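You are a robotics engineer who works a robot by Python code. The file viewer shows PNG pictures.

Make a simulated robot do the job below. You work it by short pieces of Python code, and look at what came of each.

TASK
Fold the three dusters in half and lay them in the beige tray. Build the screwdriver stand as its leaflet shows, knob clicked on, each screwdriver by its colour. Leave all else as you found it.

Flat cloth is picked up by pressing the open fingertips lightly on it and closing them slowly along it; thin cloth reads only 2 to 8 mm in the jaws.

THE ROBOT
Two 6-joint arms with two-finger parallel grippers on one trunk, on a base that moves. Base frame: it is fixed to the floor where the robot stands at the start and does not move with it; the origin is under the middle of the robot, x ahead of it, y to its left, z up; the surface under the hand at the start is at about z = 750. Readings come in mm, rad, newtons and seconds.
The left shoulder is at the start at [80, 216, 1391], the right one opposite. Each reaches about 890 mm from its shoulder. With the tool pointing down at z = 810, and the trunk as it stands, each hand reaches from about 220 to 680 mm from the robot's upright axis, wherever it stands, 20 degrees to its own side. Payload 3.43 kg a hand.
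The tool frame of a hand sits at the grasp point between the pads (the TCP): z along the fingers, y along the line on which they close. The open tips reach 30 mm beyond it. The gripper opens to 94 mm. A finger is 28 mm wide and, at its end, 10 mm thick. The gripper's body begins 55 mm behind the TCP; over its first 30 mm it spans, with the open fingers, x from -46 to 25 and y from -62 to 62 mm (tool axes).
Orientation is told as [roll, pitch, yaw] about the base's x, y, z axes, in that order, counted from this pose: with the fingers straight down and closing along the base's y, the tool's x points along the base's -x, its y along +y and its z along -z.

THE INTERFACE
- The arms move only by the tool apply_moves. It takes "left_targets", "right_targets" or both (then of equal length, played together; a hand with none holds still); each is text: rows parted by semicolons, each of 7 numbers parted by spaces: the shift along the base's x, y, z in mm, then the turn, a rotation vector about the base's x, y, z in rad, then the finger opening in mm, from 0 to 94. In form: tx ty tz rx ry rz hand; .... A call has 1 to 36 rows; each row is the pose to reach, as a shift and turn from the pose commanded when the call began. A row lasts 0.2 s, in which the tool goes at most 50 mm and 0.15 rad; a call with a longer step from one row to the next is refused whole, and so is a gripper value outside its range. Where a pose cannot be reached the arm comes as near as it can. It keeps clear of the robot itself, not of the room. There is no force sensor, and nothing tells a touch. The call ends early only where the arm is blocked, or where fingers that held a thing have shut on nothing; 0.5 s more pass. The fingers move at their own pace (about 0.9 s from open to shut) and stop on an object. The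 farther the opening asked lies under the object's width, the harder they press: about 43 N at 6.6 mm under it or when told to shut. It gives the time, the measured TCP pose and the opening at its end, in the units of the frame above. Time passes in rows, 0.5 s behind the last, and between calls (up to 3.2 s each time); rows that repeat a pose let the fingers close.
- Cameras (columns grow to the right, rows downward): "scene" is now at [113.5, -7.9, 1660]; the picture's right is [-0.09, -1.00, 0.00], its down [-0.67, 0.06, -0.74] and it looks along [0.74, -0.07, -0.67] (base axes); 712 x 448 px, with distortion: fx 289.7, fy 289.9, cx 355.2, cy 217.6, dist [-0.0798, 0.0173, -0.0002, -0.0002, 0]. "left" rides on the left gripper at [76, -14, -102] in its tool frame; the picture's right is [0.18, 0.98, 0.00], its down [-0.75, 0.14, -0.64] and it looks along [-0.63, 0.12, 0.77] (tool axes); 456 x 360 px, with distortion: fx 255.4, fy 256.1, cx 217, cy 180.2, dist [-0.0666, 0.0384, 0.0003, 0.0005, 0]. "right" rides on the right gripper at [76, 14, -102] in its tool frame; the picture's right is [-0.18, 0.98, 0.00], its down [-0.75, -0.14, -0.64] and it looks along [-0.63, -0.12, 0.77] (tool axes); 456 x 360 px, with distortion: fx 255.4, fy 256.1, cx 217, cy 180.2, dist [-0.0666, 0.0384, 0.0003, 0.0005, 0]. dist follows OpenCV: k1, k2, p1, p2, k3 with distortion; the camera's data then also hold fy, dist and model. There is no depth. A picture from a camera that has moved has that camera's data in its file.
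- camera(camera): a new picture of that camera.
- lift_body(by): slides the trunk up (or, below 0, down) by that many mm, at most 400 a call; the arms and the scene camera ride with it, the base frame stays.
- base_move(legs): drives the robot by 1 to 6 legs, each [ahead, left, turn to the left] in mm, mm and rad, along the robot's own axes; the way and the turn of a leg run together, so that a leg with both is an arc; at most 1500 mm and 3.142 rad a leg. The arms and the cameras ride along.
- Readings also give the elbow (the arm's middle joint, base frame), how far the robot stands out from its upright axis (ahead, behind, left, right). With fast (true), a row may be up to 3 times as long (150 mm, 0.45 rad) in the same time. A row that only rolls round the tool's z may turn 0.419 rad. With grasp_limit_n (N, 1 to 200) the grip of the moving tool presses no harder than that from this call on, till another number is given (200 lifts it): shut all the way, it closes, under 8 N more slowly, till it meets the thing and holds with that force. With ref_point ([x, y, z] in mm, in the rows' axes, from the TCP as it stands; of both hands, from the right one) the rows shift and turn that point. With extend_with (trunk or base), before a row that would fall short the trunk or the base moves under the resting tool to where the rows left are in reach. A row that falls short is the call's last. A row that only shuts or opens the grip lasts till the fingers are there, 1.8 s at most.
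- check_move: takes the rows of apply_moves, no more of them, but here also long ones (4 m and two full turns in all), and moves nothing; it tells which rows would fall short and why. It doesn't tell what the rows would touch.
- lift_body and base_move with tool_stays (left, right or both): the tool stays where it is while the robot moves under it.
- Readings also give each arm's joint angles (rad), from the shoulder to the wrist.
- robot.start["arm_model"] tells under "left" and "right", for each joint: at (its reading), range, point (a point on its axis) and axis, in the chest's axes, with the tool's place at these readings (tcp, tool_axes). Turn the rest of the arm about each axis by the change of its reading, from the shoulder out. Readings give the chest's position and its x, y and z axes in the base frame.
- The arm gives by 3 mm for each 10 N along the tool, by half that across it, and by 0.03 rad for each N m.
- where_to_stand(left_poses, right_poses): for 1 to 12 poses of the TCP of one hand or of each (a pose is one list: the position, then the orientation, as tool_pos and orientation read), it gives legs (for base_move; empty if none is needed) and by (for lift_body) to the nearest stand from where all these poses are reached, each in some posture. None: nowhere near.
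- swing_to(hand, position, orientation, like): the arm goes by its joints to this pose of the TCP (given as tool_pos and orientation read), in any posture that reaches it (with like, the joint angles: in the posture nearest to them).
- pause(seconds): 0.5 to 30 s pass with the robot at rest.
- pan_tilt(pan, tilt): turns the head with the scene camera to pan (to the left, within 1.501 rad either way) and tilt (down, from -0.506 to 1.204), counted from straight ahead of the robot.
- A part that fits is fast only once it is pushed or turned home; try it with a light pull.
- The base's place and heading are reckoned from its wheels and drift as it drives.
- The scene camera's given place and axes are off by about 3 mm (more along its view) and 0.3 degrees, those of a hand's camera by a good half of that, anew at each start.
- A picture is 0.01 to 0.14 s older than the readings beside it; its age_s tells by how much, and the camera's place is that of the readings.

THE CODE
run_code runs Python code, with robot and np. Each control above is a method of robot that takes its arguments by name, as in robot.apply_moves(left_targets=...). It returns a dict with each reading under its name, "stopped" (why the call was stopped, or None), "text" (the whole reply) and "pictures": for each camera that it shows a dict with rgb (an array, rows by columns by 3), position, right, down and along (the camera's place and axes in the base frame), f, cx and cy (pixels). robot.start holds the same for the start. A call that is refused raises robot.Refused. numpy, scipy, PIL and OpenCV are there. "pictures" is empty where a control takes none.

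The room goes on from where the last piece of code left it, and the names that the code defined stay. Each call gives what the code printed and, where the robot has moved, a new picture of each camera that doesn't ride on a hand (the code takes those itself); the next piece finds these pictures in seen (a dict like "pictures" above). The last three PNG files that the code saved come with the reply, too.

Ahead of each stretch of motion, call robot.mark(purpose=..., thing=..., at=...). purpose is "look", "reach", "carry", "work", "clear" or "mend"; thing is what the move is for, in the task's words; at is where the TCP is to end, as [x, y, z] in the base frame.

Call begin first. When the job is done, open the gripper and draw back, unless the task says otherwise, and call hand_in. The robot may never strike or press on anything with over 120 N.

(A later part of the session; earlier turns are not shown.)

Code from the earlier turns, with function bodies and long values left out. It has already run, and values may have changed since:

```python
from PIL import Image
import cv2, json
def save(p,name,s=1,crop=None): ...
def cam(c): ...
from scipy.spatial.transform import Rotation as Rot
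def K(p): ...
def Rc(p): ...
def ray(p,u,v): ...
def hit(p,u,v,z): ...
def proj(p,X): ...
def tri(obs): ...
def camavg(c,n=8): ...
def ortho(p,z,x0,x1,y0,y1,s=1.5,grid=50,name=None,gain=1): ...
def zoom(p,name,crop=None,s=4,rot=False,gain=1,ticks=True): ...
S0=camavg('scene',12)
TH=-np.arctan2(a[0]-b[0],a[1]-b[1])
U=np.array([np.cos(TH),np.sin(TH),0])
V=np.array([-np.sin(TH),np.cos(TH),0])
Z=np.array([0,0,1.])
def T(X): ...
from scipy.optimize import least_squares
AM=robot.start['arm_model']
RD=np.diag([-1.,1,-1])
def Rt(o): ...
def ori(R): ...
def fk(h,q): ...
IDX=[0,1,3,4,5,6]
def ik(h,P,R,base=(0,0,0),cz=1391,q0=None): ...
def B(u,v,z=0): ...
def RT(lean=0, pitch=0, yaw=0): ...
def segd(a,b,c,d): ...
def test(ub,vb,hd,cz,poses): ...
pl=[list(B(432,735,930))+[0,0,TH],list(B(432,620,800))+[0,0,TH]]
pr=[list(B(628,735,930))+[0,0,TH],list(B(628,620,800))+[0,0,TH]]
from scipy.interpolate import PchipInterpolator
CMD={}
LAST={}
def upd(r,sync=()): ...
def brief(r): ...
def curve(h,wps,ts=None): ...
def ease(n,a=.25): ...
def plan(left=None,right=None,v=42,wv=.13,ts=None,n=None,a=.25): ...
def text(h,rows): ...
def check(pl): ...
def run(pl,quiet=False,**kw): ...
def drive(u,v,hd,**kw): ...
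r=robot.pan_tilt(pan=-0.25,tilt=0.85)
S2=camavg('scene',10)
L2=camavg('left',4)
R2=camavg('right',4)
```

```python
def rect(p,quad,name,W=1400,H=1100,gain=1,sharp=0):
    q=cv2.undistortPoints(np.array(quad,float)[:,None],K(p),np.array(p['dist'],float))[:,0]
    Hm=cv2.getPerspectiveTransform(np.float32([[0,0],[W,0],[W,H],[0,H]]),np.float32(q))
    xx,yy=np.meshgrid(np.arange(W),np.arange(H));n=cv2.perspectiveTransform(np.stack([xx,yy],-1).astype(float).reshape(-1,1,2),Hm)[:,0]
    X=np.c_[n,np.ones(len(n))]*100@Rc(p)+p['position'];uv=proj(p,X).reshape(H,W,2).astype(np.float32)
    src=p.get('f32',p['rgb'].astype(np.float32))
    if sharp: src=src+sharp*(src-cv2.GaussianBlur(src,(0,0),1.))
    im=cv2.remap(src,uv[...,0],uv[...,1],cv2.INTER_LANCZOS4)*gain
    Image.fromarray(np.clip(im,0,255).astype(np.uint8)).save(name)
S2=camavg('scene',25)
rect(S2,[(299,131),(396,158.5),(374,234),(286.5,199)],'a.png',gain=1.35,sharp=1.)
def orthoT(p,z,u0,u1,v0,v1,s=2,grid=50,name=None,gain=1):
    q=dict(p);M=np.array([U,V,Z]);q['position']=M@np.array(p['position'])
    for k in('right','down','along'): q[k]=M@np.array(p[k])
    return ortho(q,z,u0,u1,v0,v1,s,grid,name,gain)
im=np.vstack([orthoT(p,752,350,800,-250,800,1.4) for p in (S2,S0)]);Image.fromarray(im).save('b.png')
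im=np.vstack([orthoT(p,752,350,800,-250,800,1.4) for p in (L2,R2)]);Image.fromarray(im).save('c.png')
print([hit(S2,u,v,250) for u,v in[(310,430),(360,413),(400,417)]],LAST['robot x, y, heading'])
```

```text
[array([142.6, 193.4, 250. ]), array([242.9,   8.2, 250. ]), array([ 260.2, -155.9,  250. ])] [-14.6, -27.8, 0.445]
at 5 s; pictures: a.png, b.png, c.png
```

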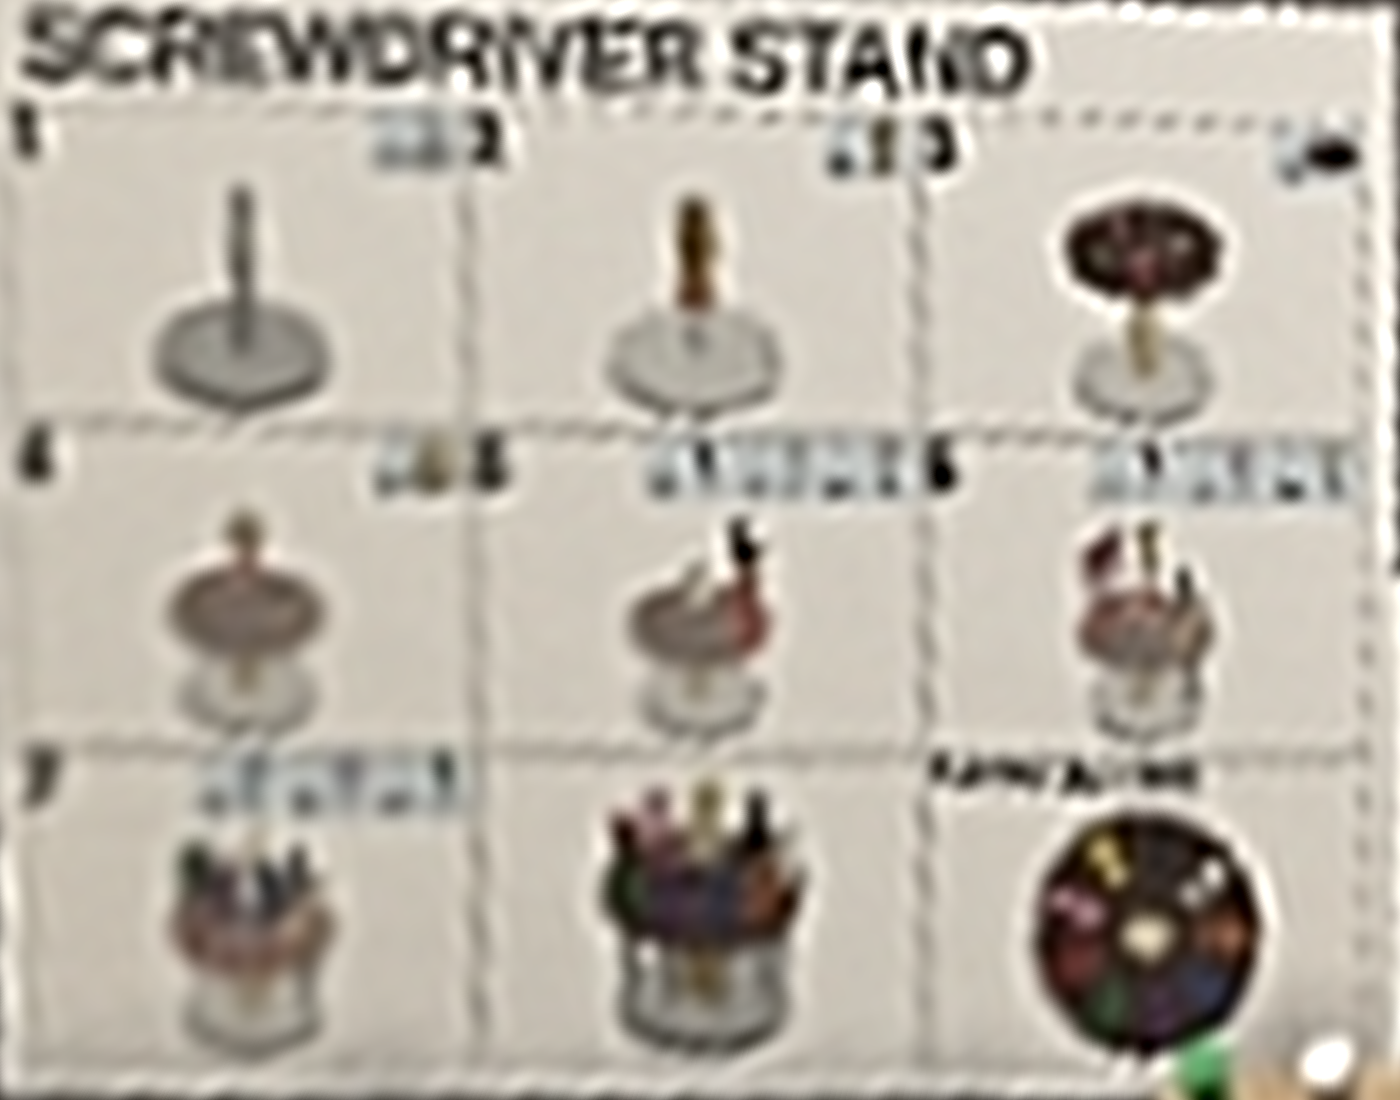

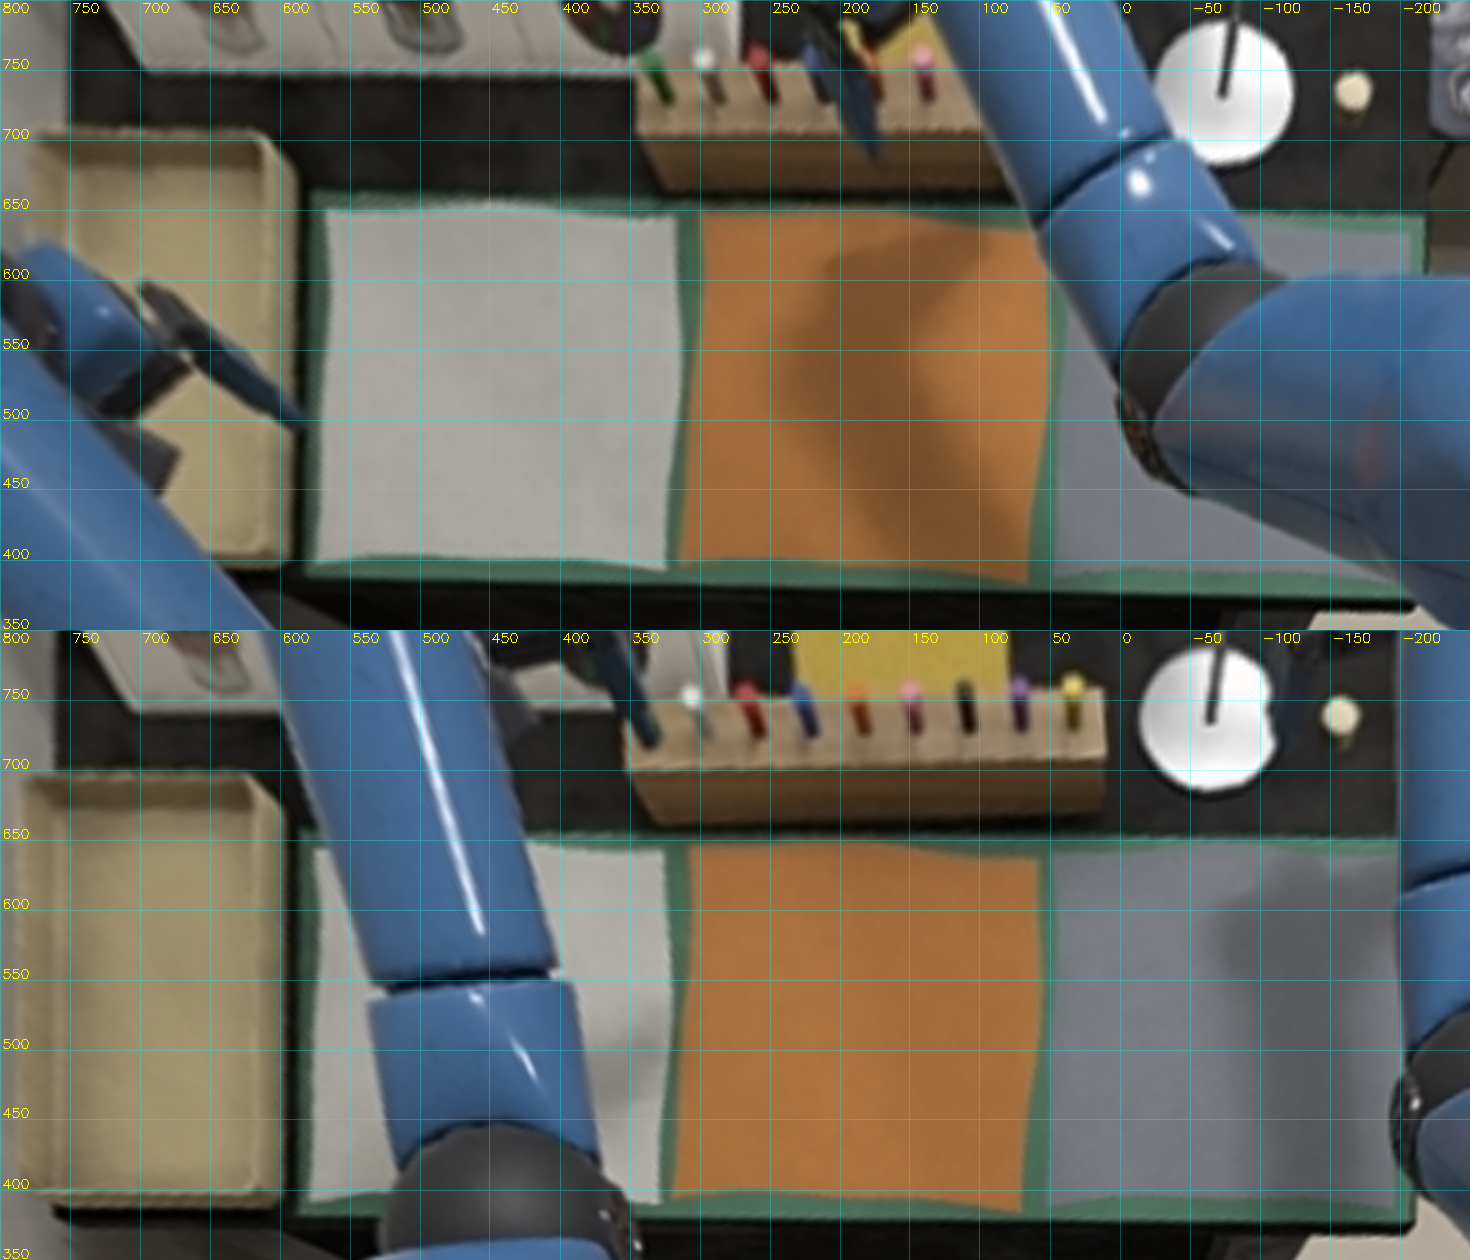

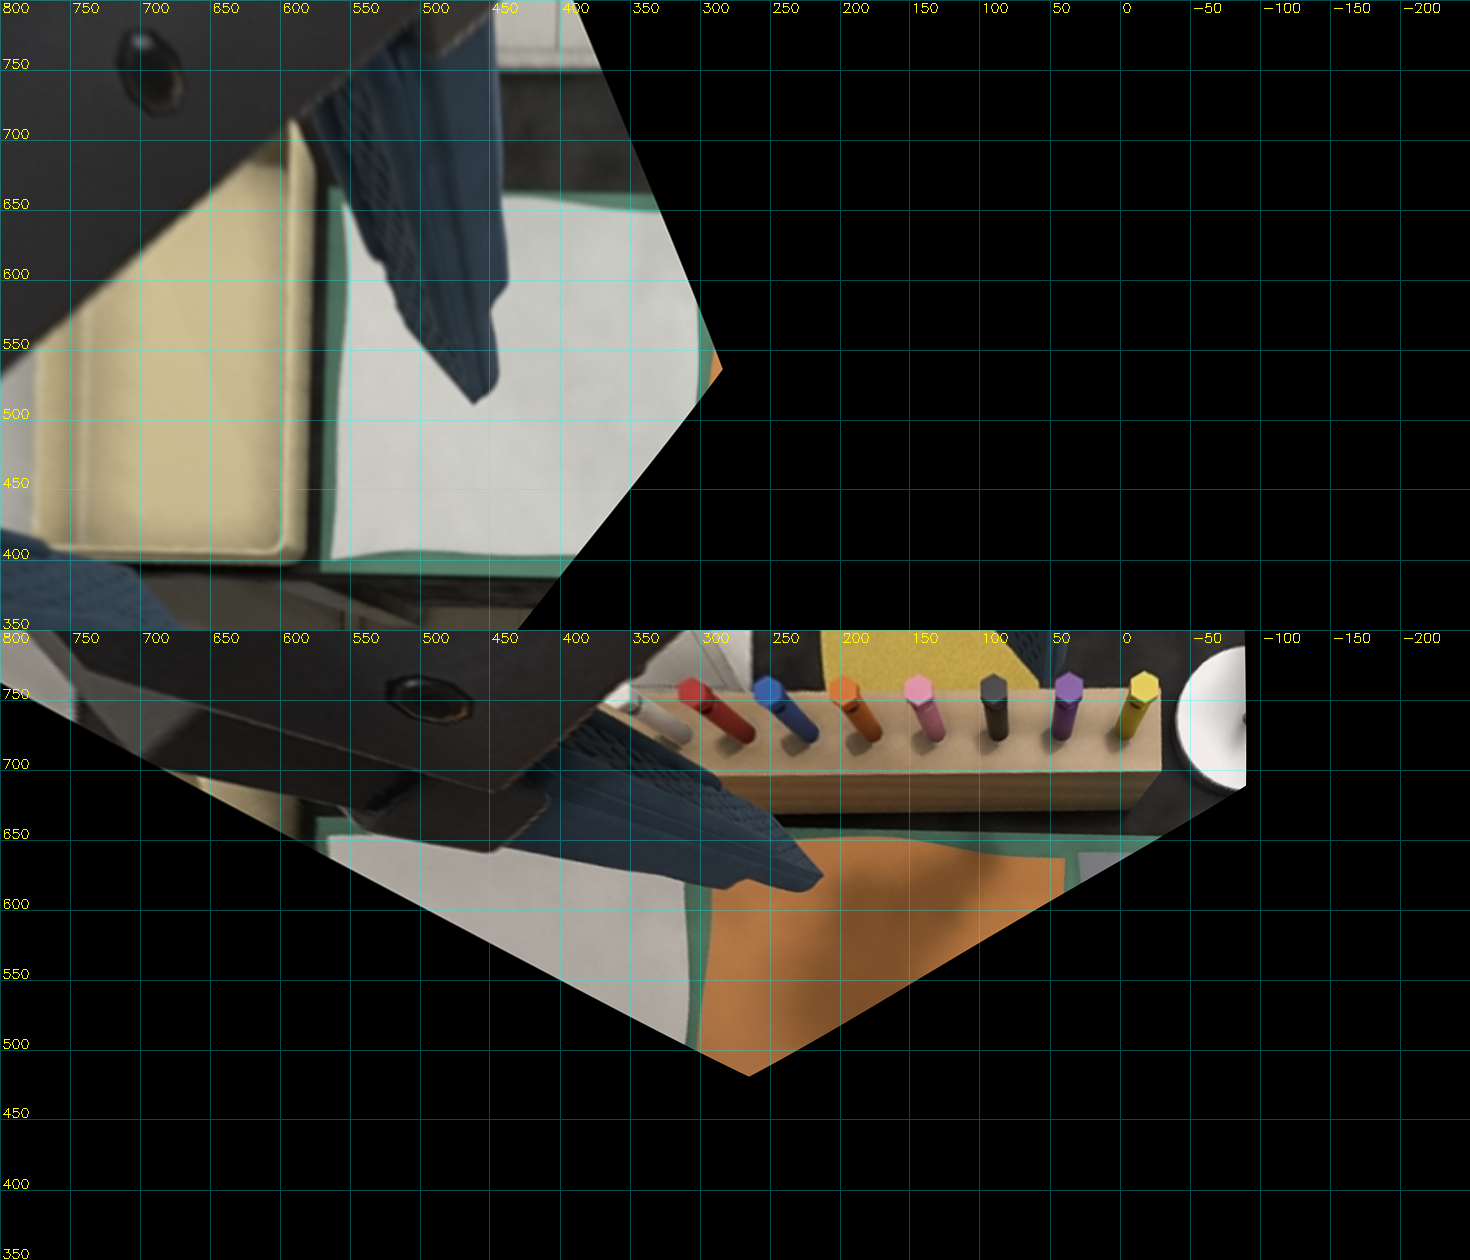

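```python
def mk(purpose,thing,at): robot.mark(purpose=purpose,thing=thing,at=[float(round(x,1)) for x in at])
Rg=RT(0,0,-0.07)
pl=plan(left=[(B(413,183,875),Rg,52)],right=[(B(616,168,875),Rg,52)])
check(pl)
pl2=plan(left=[(B(413,183,875),Rg,52),(B(413,183,778),Rg,52)],right=[(B(616,168,875),Rg,52),(B(616,168,778),Rg,52)],ts=[0,1,2]);check(pl2)
```

```text
11 rows: every row is in reach
27 rows: every row is in reach
at 5 s; pictures: scene
```

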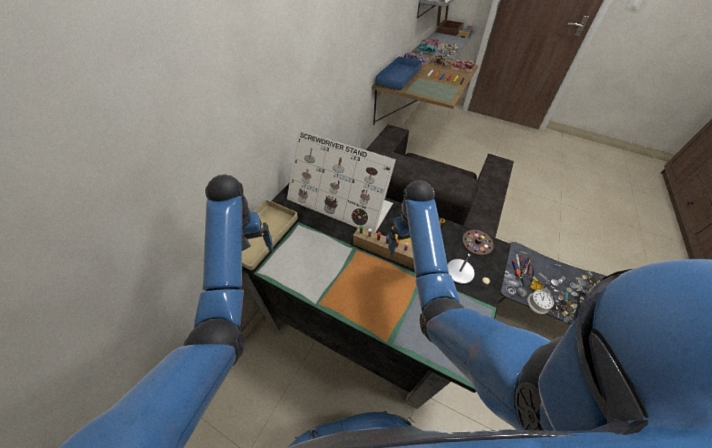

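```python
mk("reach","orange duster",B(413,183,875))
r=run(pl)
S3=camavg('scene',6);L3=camavg('left',4);R3=camavg('right',4)
zoom(S3,'a.png',(200,130,520,400),4)
im=np.hstack([zoom(L3,None,None,1.7,rot=True),zoom(R3,None,None,1.7,rot=True)]);Image.fromarray(im).save('b.png')
im=np.hstack([orthoT(p,752,350,720,10,360,2.1) for p in (L3,R3)]);Image.fromarray(im).save('c.png')
```

```text
t=7.5 stopped=None
 left [447.4  66.1 874.9] T[413.8 182.4 874.9] o=[0.002, 0.005, -0.337] w=52.9 err=[ 0.6 -0.8 -0.1]
 right [638.7  -1.9 874.9] T[616.3 167.6 874.9] o=[-0.002, 0.002, -0.337] w=52.9 err=[ 0.2 -0.4 -0.1]
 base [-14.6, -27.8, 0.445] chest z 1391.0
at 8 s; pictures: scene, a.png, b.png, c.png
```

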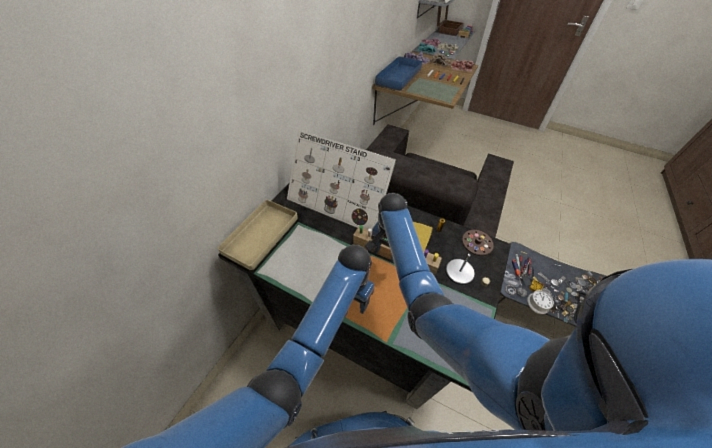

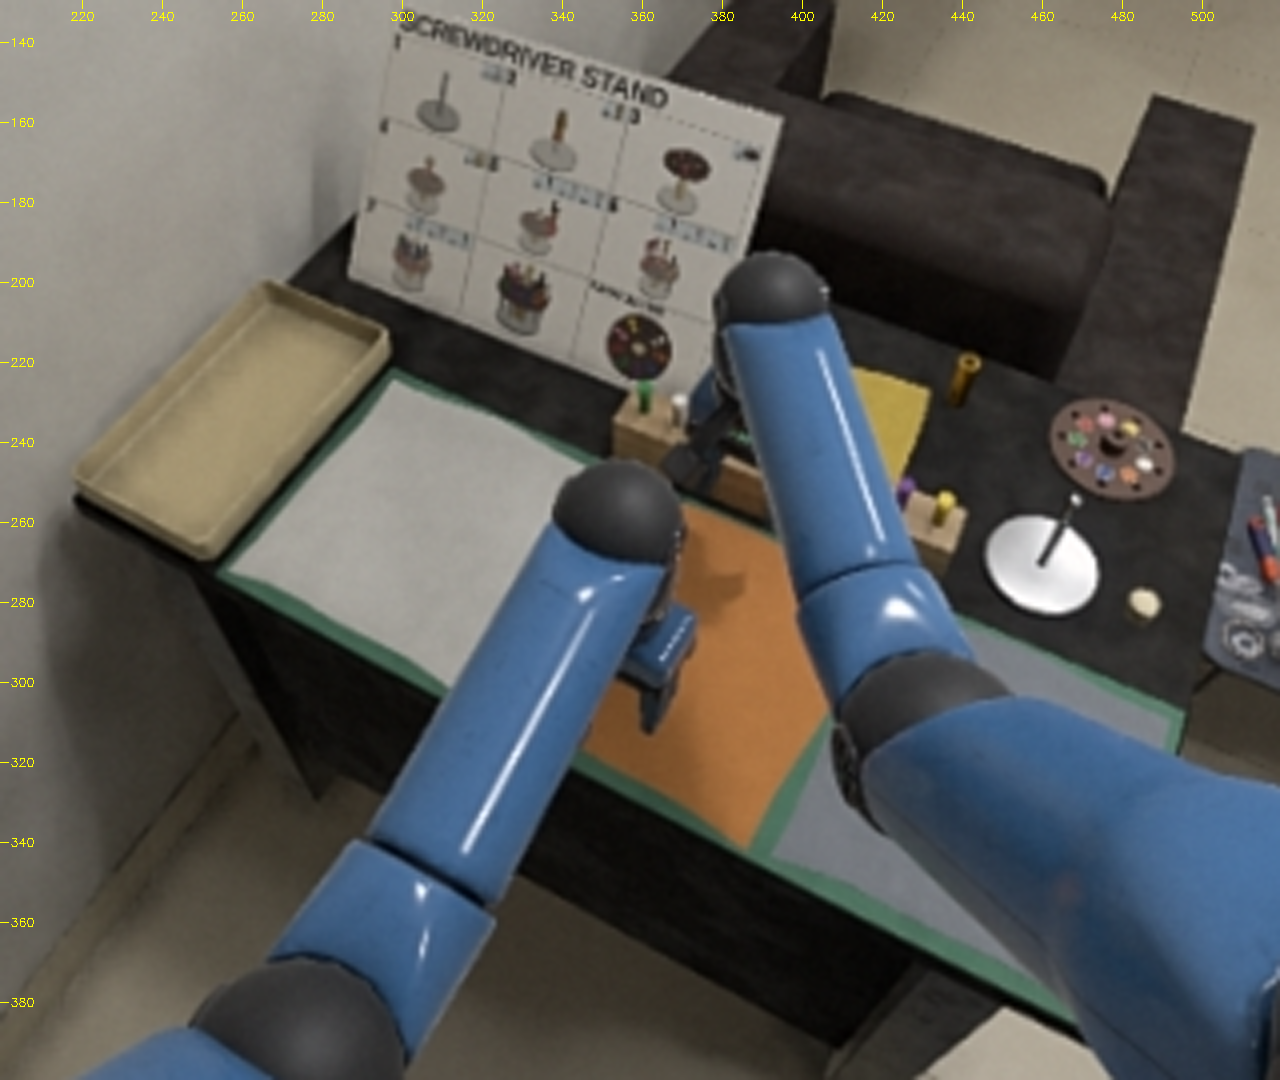

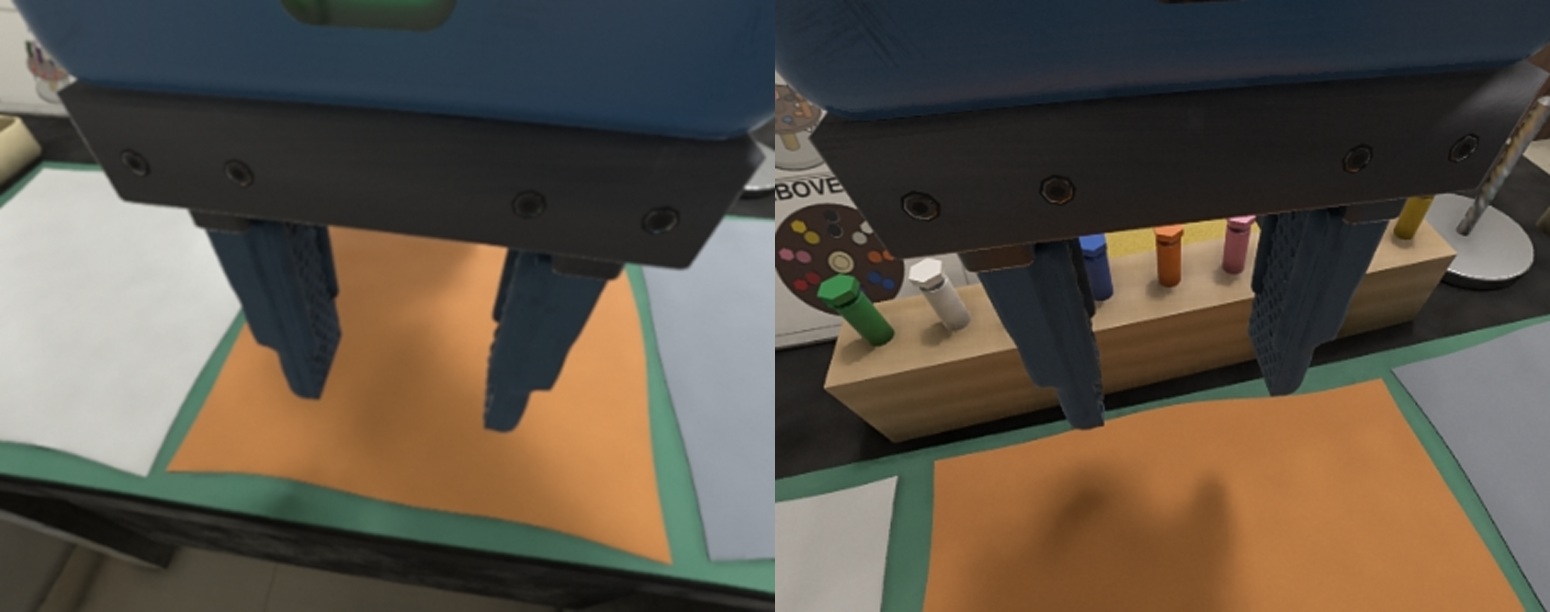

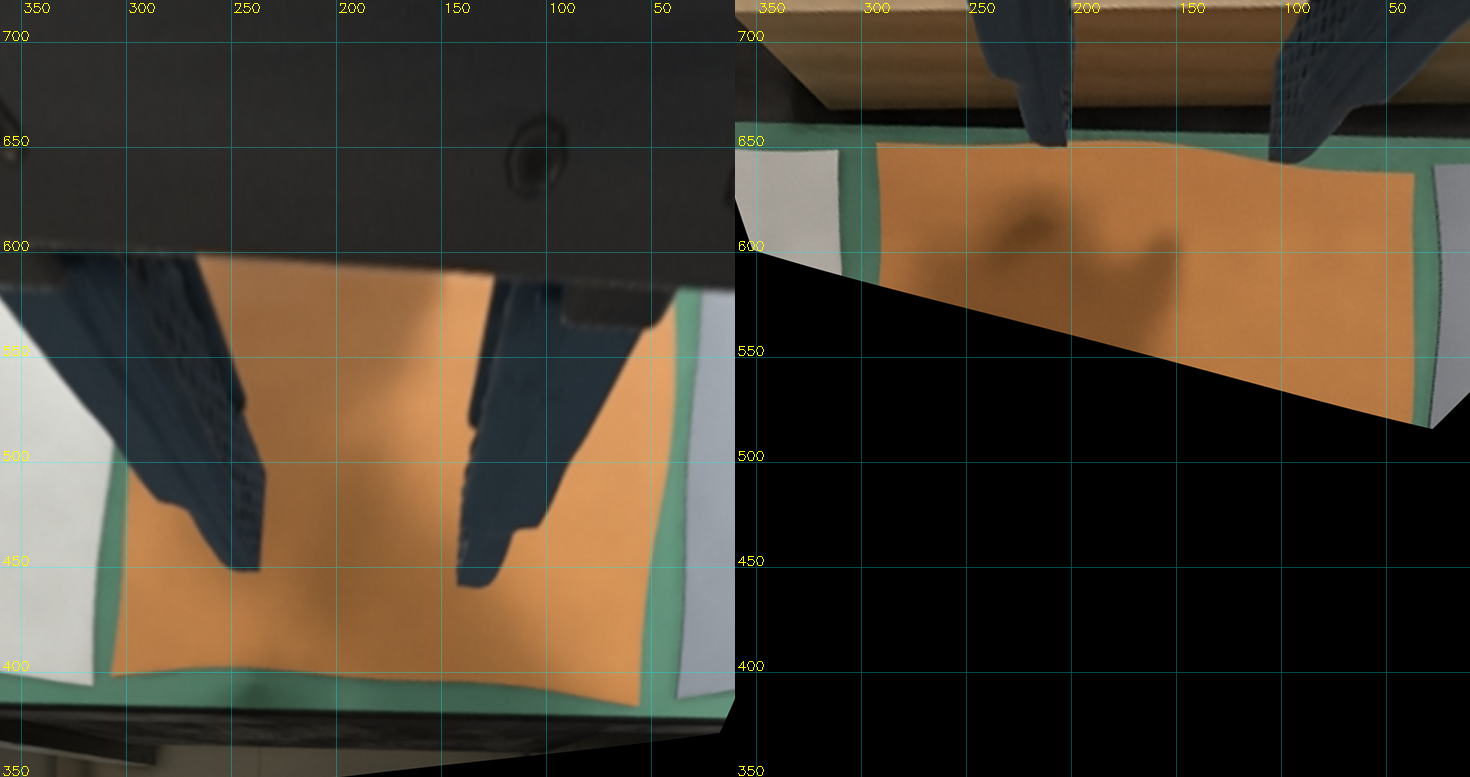

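```python
def midline(n,f,inset=23):
    n=np.array(n,float);f=np.array(f,float);d=(f-n)/np.linalg.norm(f-n)
    return n+d*inset,f-d*inset,np.arctan2(d[1],d[0])
pn,pf,yw=midline((392,181.5),(644,165.5));print(pn,pf,yw)
Rg=RT(0,0,yw)
mk("reach","orange duster",B(*pn,782))
pl=plan(left=[(B(*pn,800),Rg,52),(B(*pn,782),Rg,52)],right=[(B(*pf,800),Rg,52),(B(*pf,782),Rg,52)],ts=[0,.55,1],n=7)
r=run(pl)
L4=cam('left');R4=cam('right')
im=np.hstack([zoom(L4,None,None,1.7,rot=True),zoom(R4,None,None,1.7,rot=True)]);Image.fromarray(im).save('b.png')
```

```text
[415. 180.] [621. 167.] -0.06340695196683198
t=9.6 stopped=None
 left [447.8  62.6 783.5] T[415.1 179.2 783.5] o=[0.002, 0.002, -0.335] w=49.2 err=[-0.1 -0.9  1.5]
 right [643.3  -4.4 784.1] T[621.4 166.4 784.1] o=[0.0, -0.002, -0.332] w=49.2 err=[ 0.2 -0.6  2.1]
 base [-14.6, -27.8, 0.445] chest z 1391.0
at 10 s; pictures: scene, b.png
```

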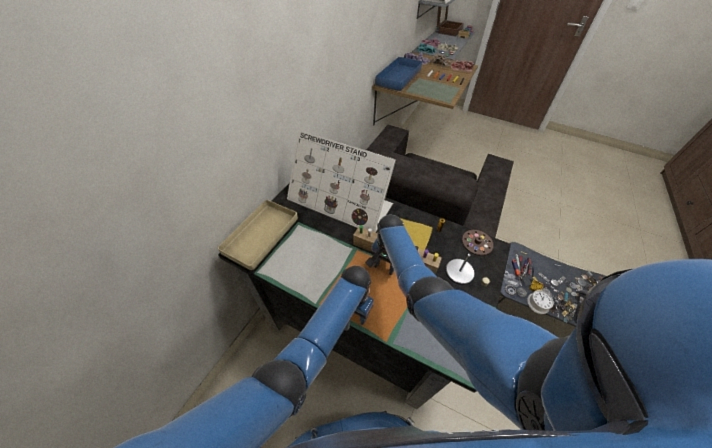

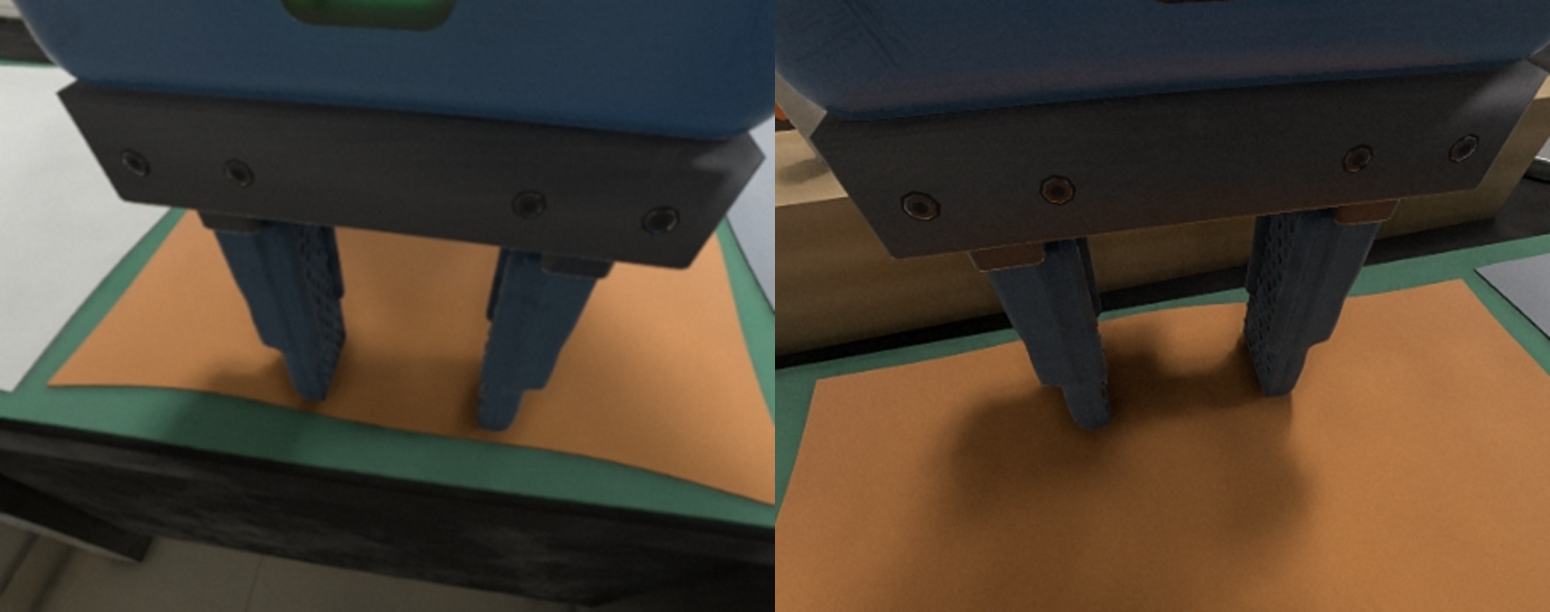

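```python
def grip(ws,**kw):
    # ws: dict hand -> list of openings, pose held
    return run({h:[(CMD[h][0],CMD[h][1],float(w)) for w in l] for h,l in ws.items()},**kw)
def both(name='b.png'):
    a=cam('left');b=cam('right');Image.fromarray(np.hstack([zoom(a,None,None,1.7,rot=True),zoom(b,None,None,1.7,rot=True)])).save(name);return a,b
mk("reach","orange duster",CMD['left'][0])
ws=[43,36,29,22,15,8,0,0]
r=grip({'left':ws,'right':ws})
L5,R5=both()
```

```text
t=14.6 stopped=None
 left [448.1  62.9 783.5] T[415.3 179.5 783.5] o=[-0.003, -0.002, -0.33] w=2.6 err=[ 0.2 -0.6  1.5]
 right [643.2  -3.9 784.1] T[621.2 166.9 784.1] o=[0.003, -0.002, -0.33] w=2.6 err=[ 0.1 -0.1  2.1]
 base [-14.6, -27.8, 0.445] chest z 1391.0
at 15 s; pictures: scene, b.png
```

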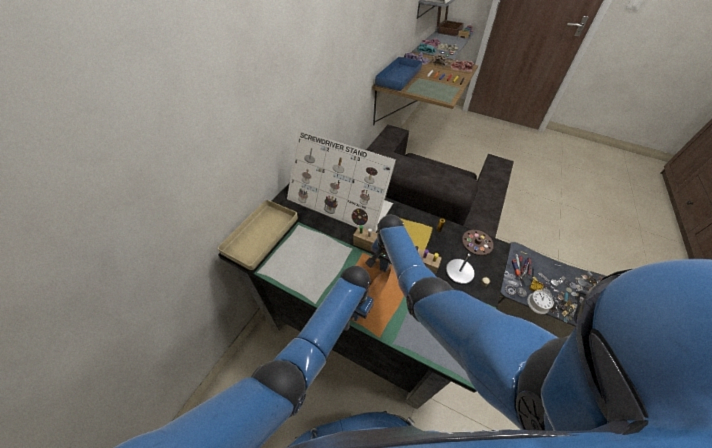

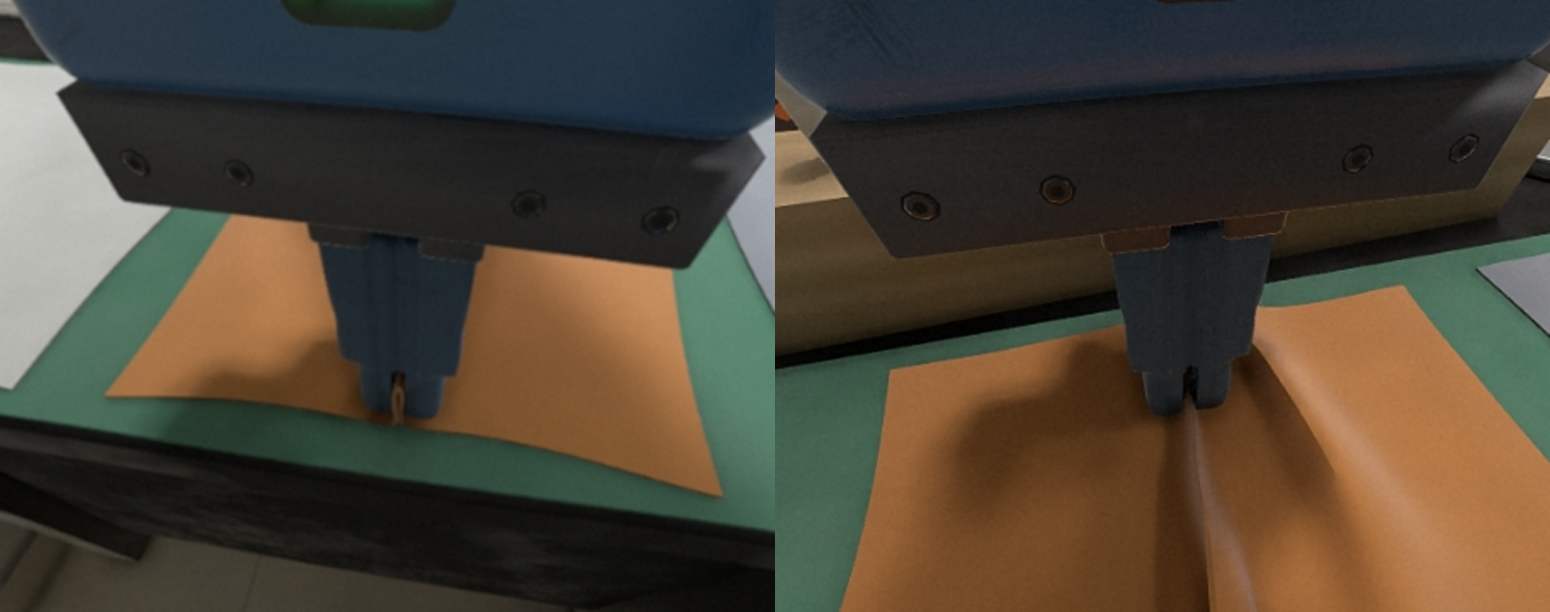

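```python
im=np.vstack([np.hstack([orthoT(p,754,370,510,30,330,2.5,25),orthoT(q,754,550,690,20,320,2.5,25)]) for p,q in ((L4,R4),(L5,R5))]);Image.fromarray(im).save('c.png')
zoom(R5,'a.png',(60,0,330,200),5,rot=True,gain=1.6)
```

```text
at 15 s; pictures: c.png, a.png
```

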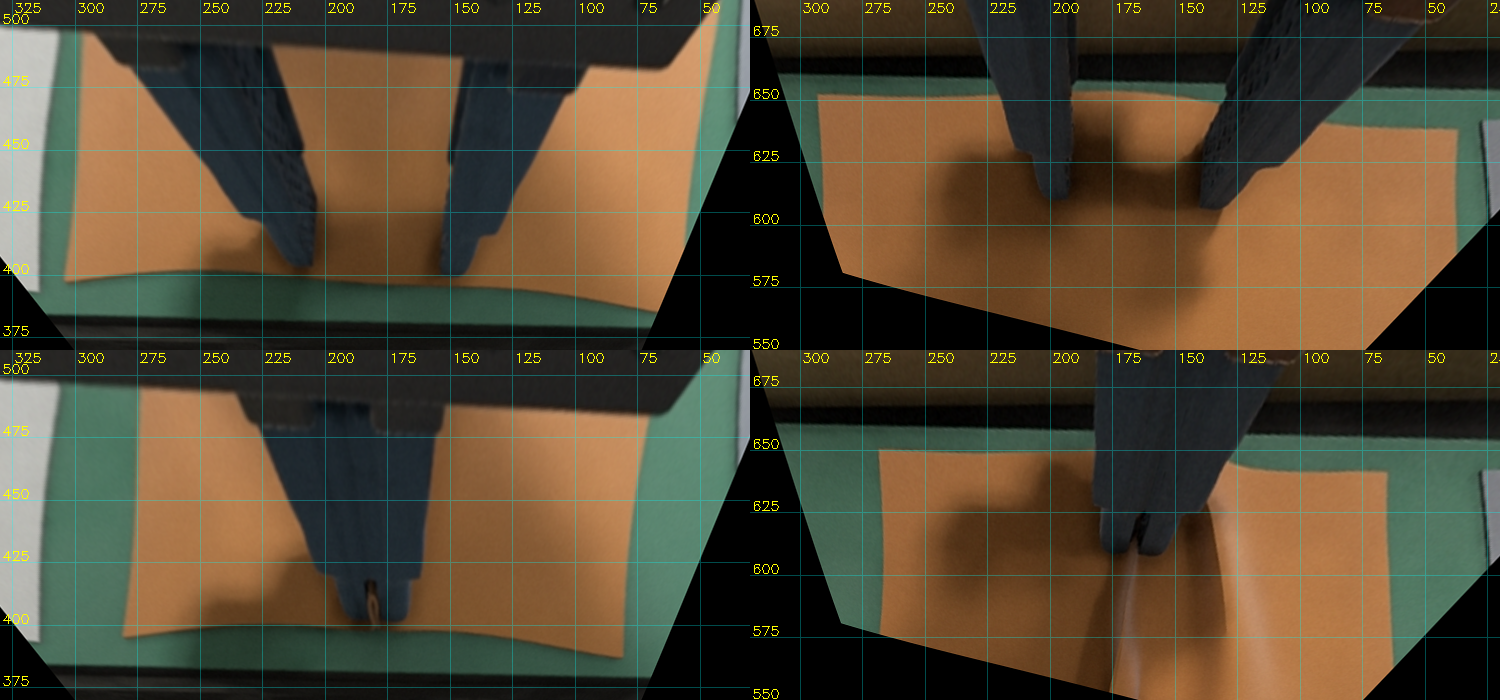

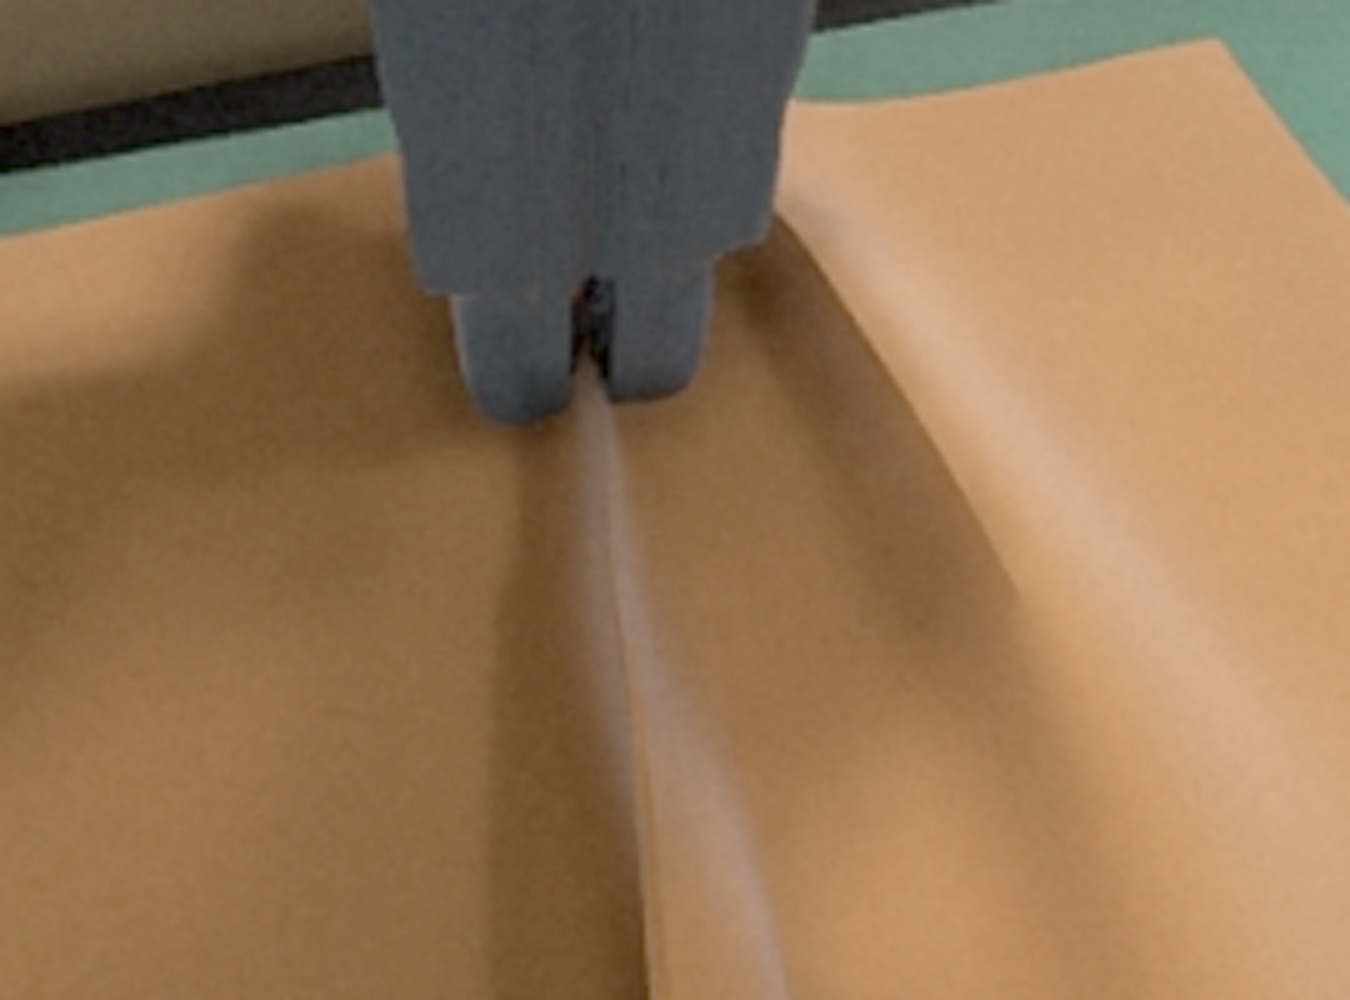

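```python
Rg2=RT(0,0,-0.025)
pl=plan(left=[(B(*pn,850),Rg,0),(B(419,180,945),Rg2,0)],right=[(B(*pf,850),Rg,0),(B(625,175,945),Rg2,0)],v=26)
check(pl)
mk("work","orange duster",B(419,180,945))
r=run(pl)
L6,R6=both();S6=camavg('scene',4)
zoom(S6,'a.png',(280,170,480,370),5)
```

```text
9 rows: every row is in reach
t=16.8 stopped=None
 left [452.   61.5 945. ] T[419.5 179.2 945. ] o=[0.0, -0.005, -0.298] w=2.6 err=[ 0.3 -0.9  0. ]
 right [649.1   2.1 945.3] T[625.3 174.3 945.3] o=[0.005, 0.002, -0.293] w=2.6 err=[ 0.1 -0.8  0.3]
 base [-14.6, -27.8, 0.445] chest z 1390.9
at 18 s; pictures: scene, b.png, a.png
```

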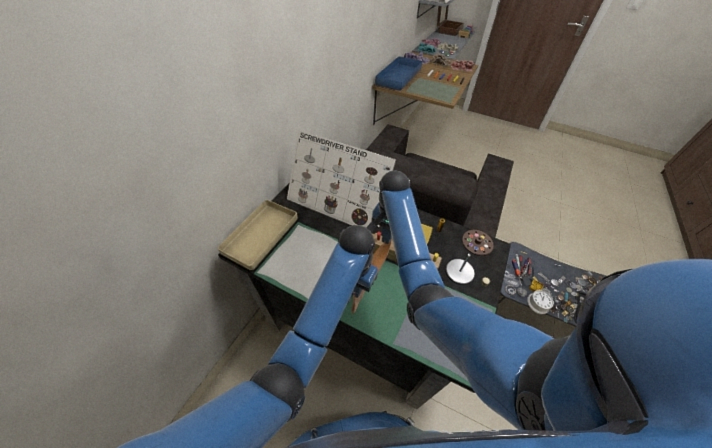

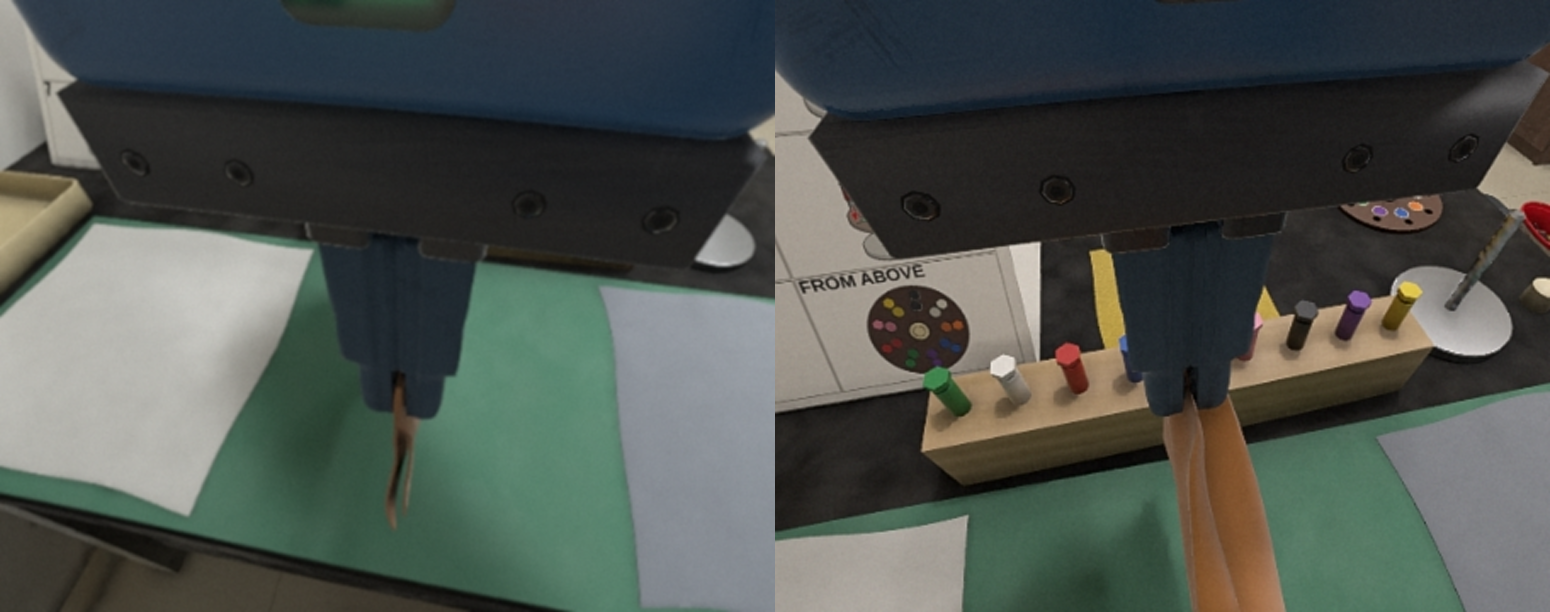

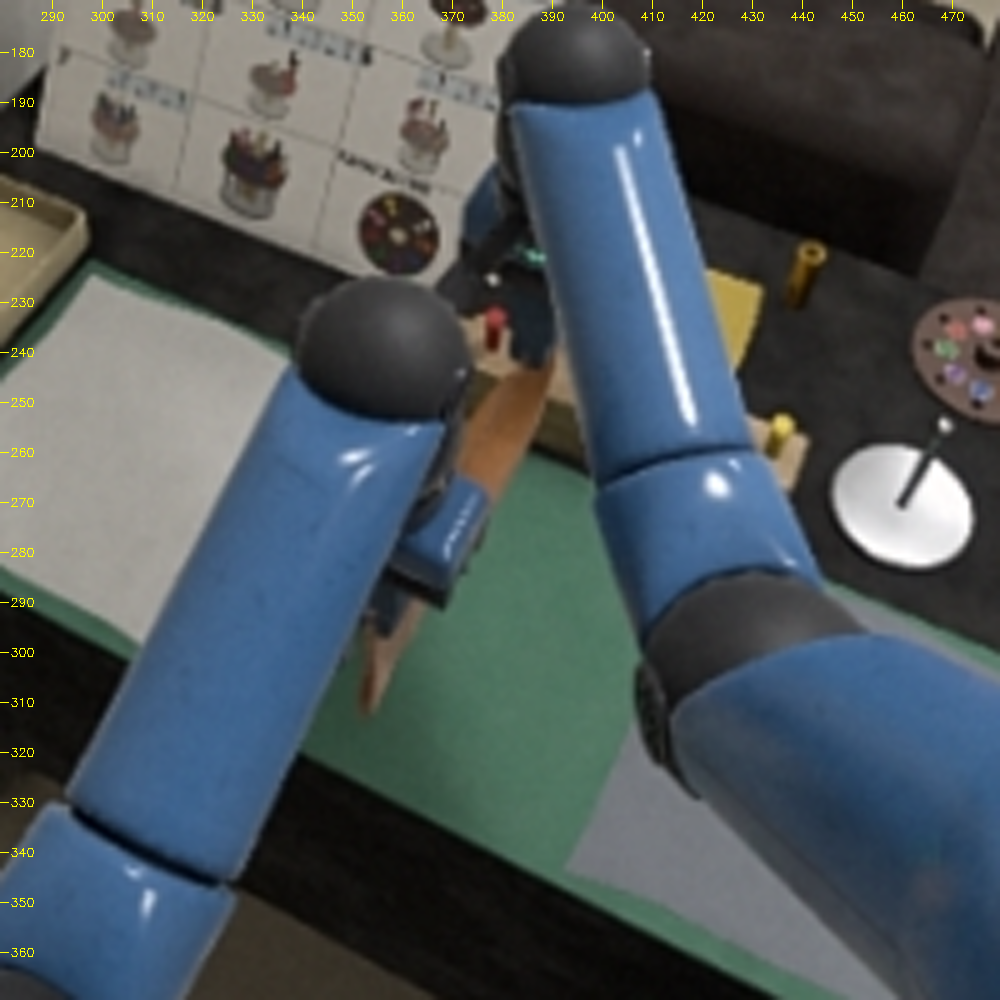

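```python
mk("carry","orange duster",B(419,570,945))
r=drive(-5,360,0.45)
L7=camavg('left',3);R7=camavg('right',3);S7=camavg('scene',20)
Image.fromarray(np.hstack([zoom(L7,None,None,1.7,rot=True),zoom(R7,None,None,1.7,rot=True)])).save('b.png')
zoom(S7,'a.png',(240,100,560,380),4)
im=np.hstack([orthoT(p,780,360,720,550,800,2.0,25) for p in (L7,R7,S7)]);Image.fromarray(im).save('c.png')
```

```text
t=21.6 stopped=None
 left [554.7 433.9 945. ] T[419.7 565.5 945. ] o=[-0.002, 0.002, -0.286] w=2.6 err=[0. 0. 0.]
 right [751.8 375.  944.6] T[625.4 561.  944.6] o=[0.003, 0.002, -0.29] w=2.6 err=[0. 0. 0.]
 base [86.9, 335.8, 0.455] chest z 1390.9 [ -5.3 346.8   0. ]
at 23 s; pictures: scene, b.png, a.png, c.png
```

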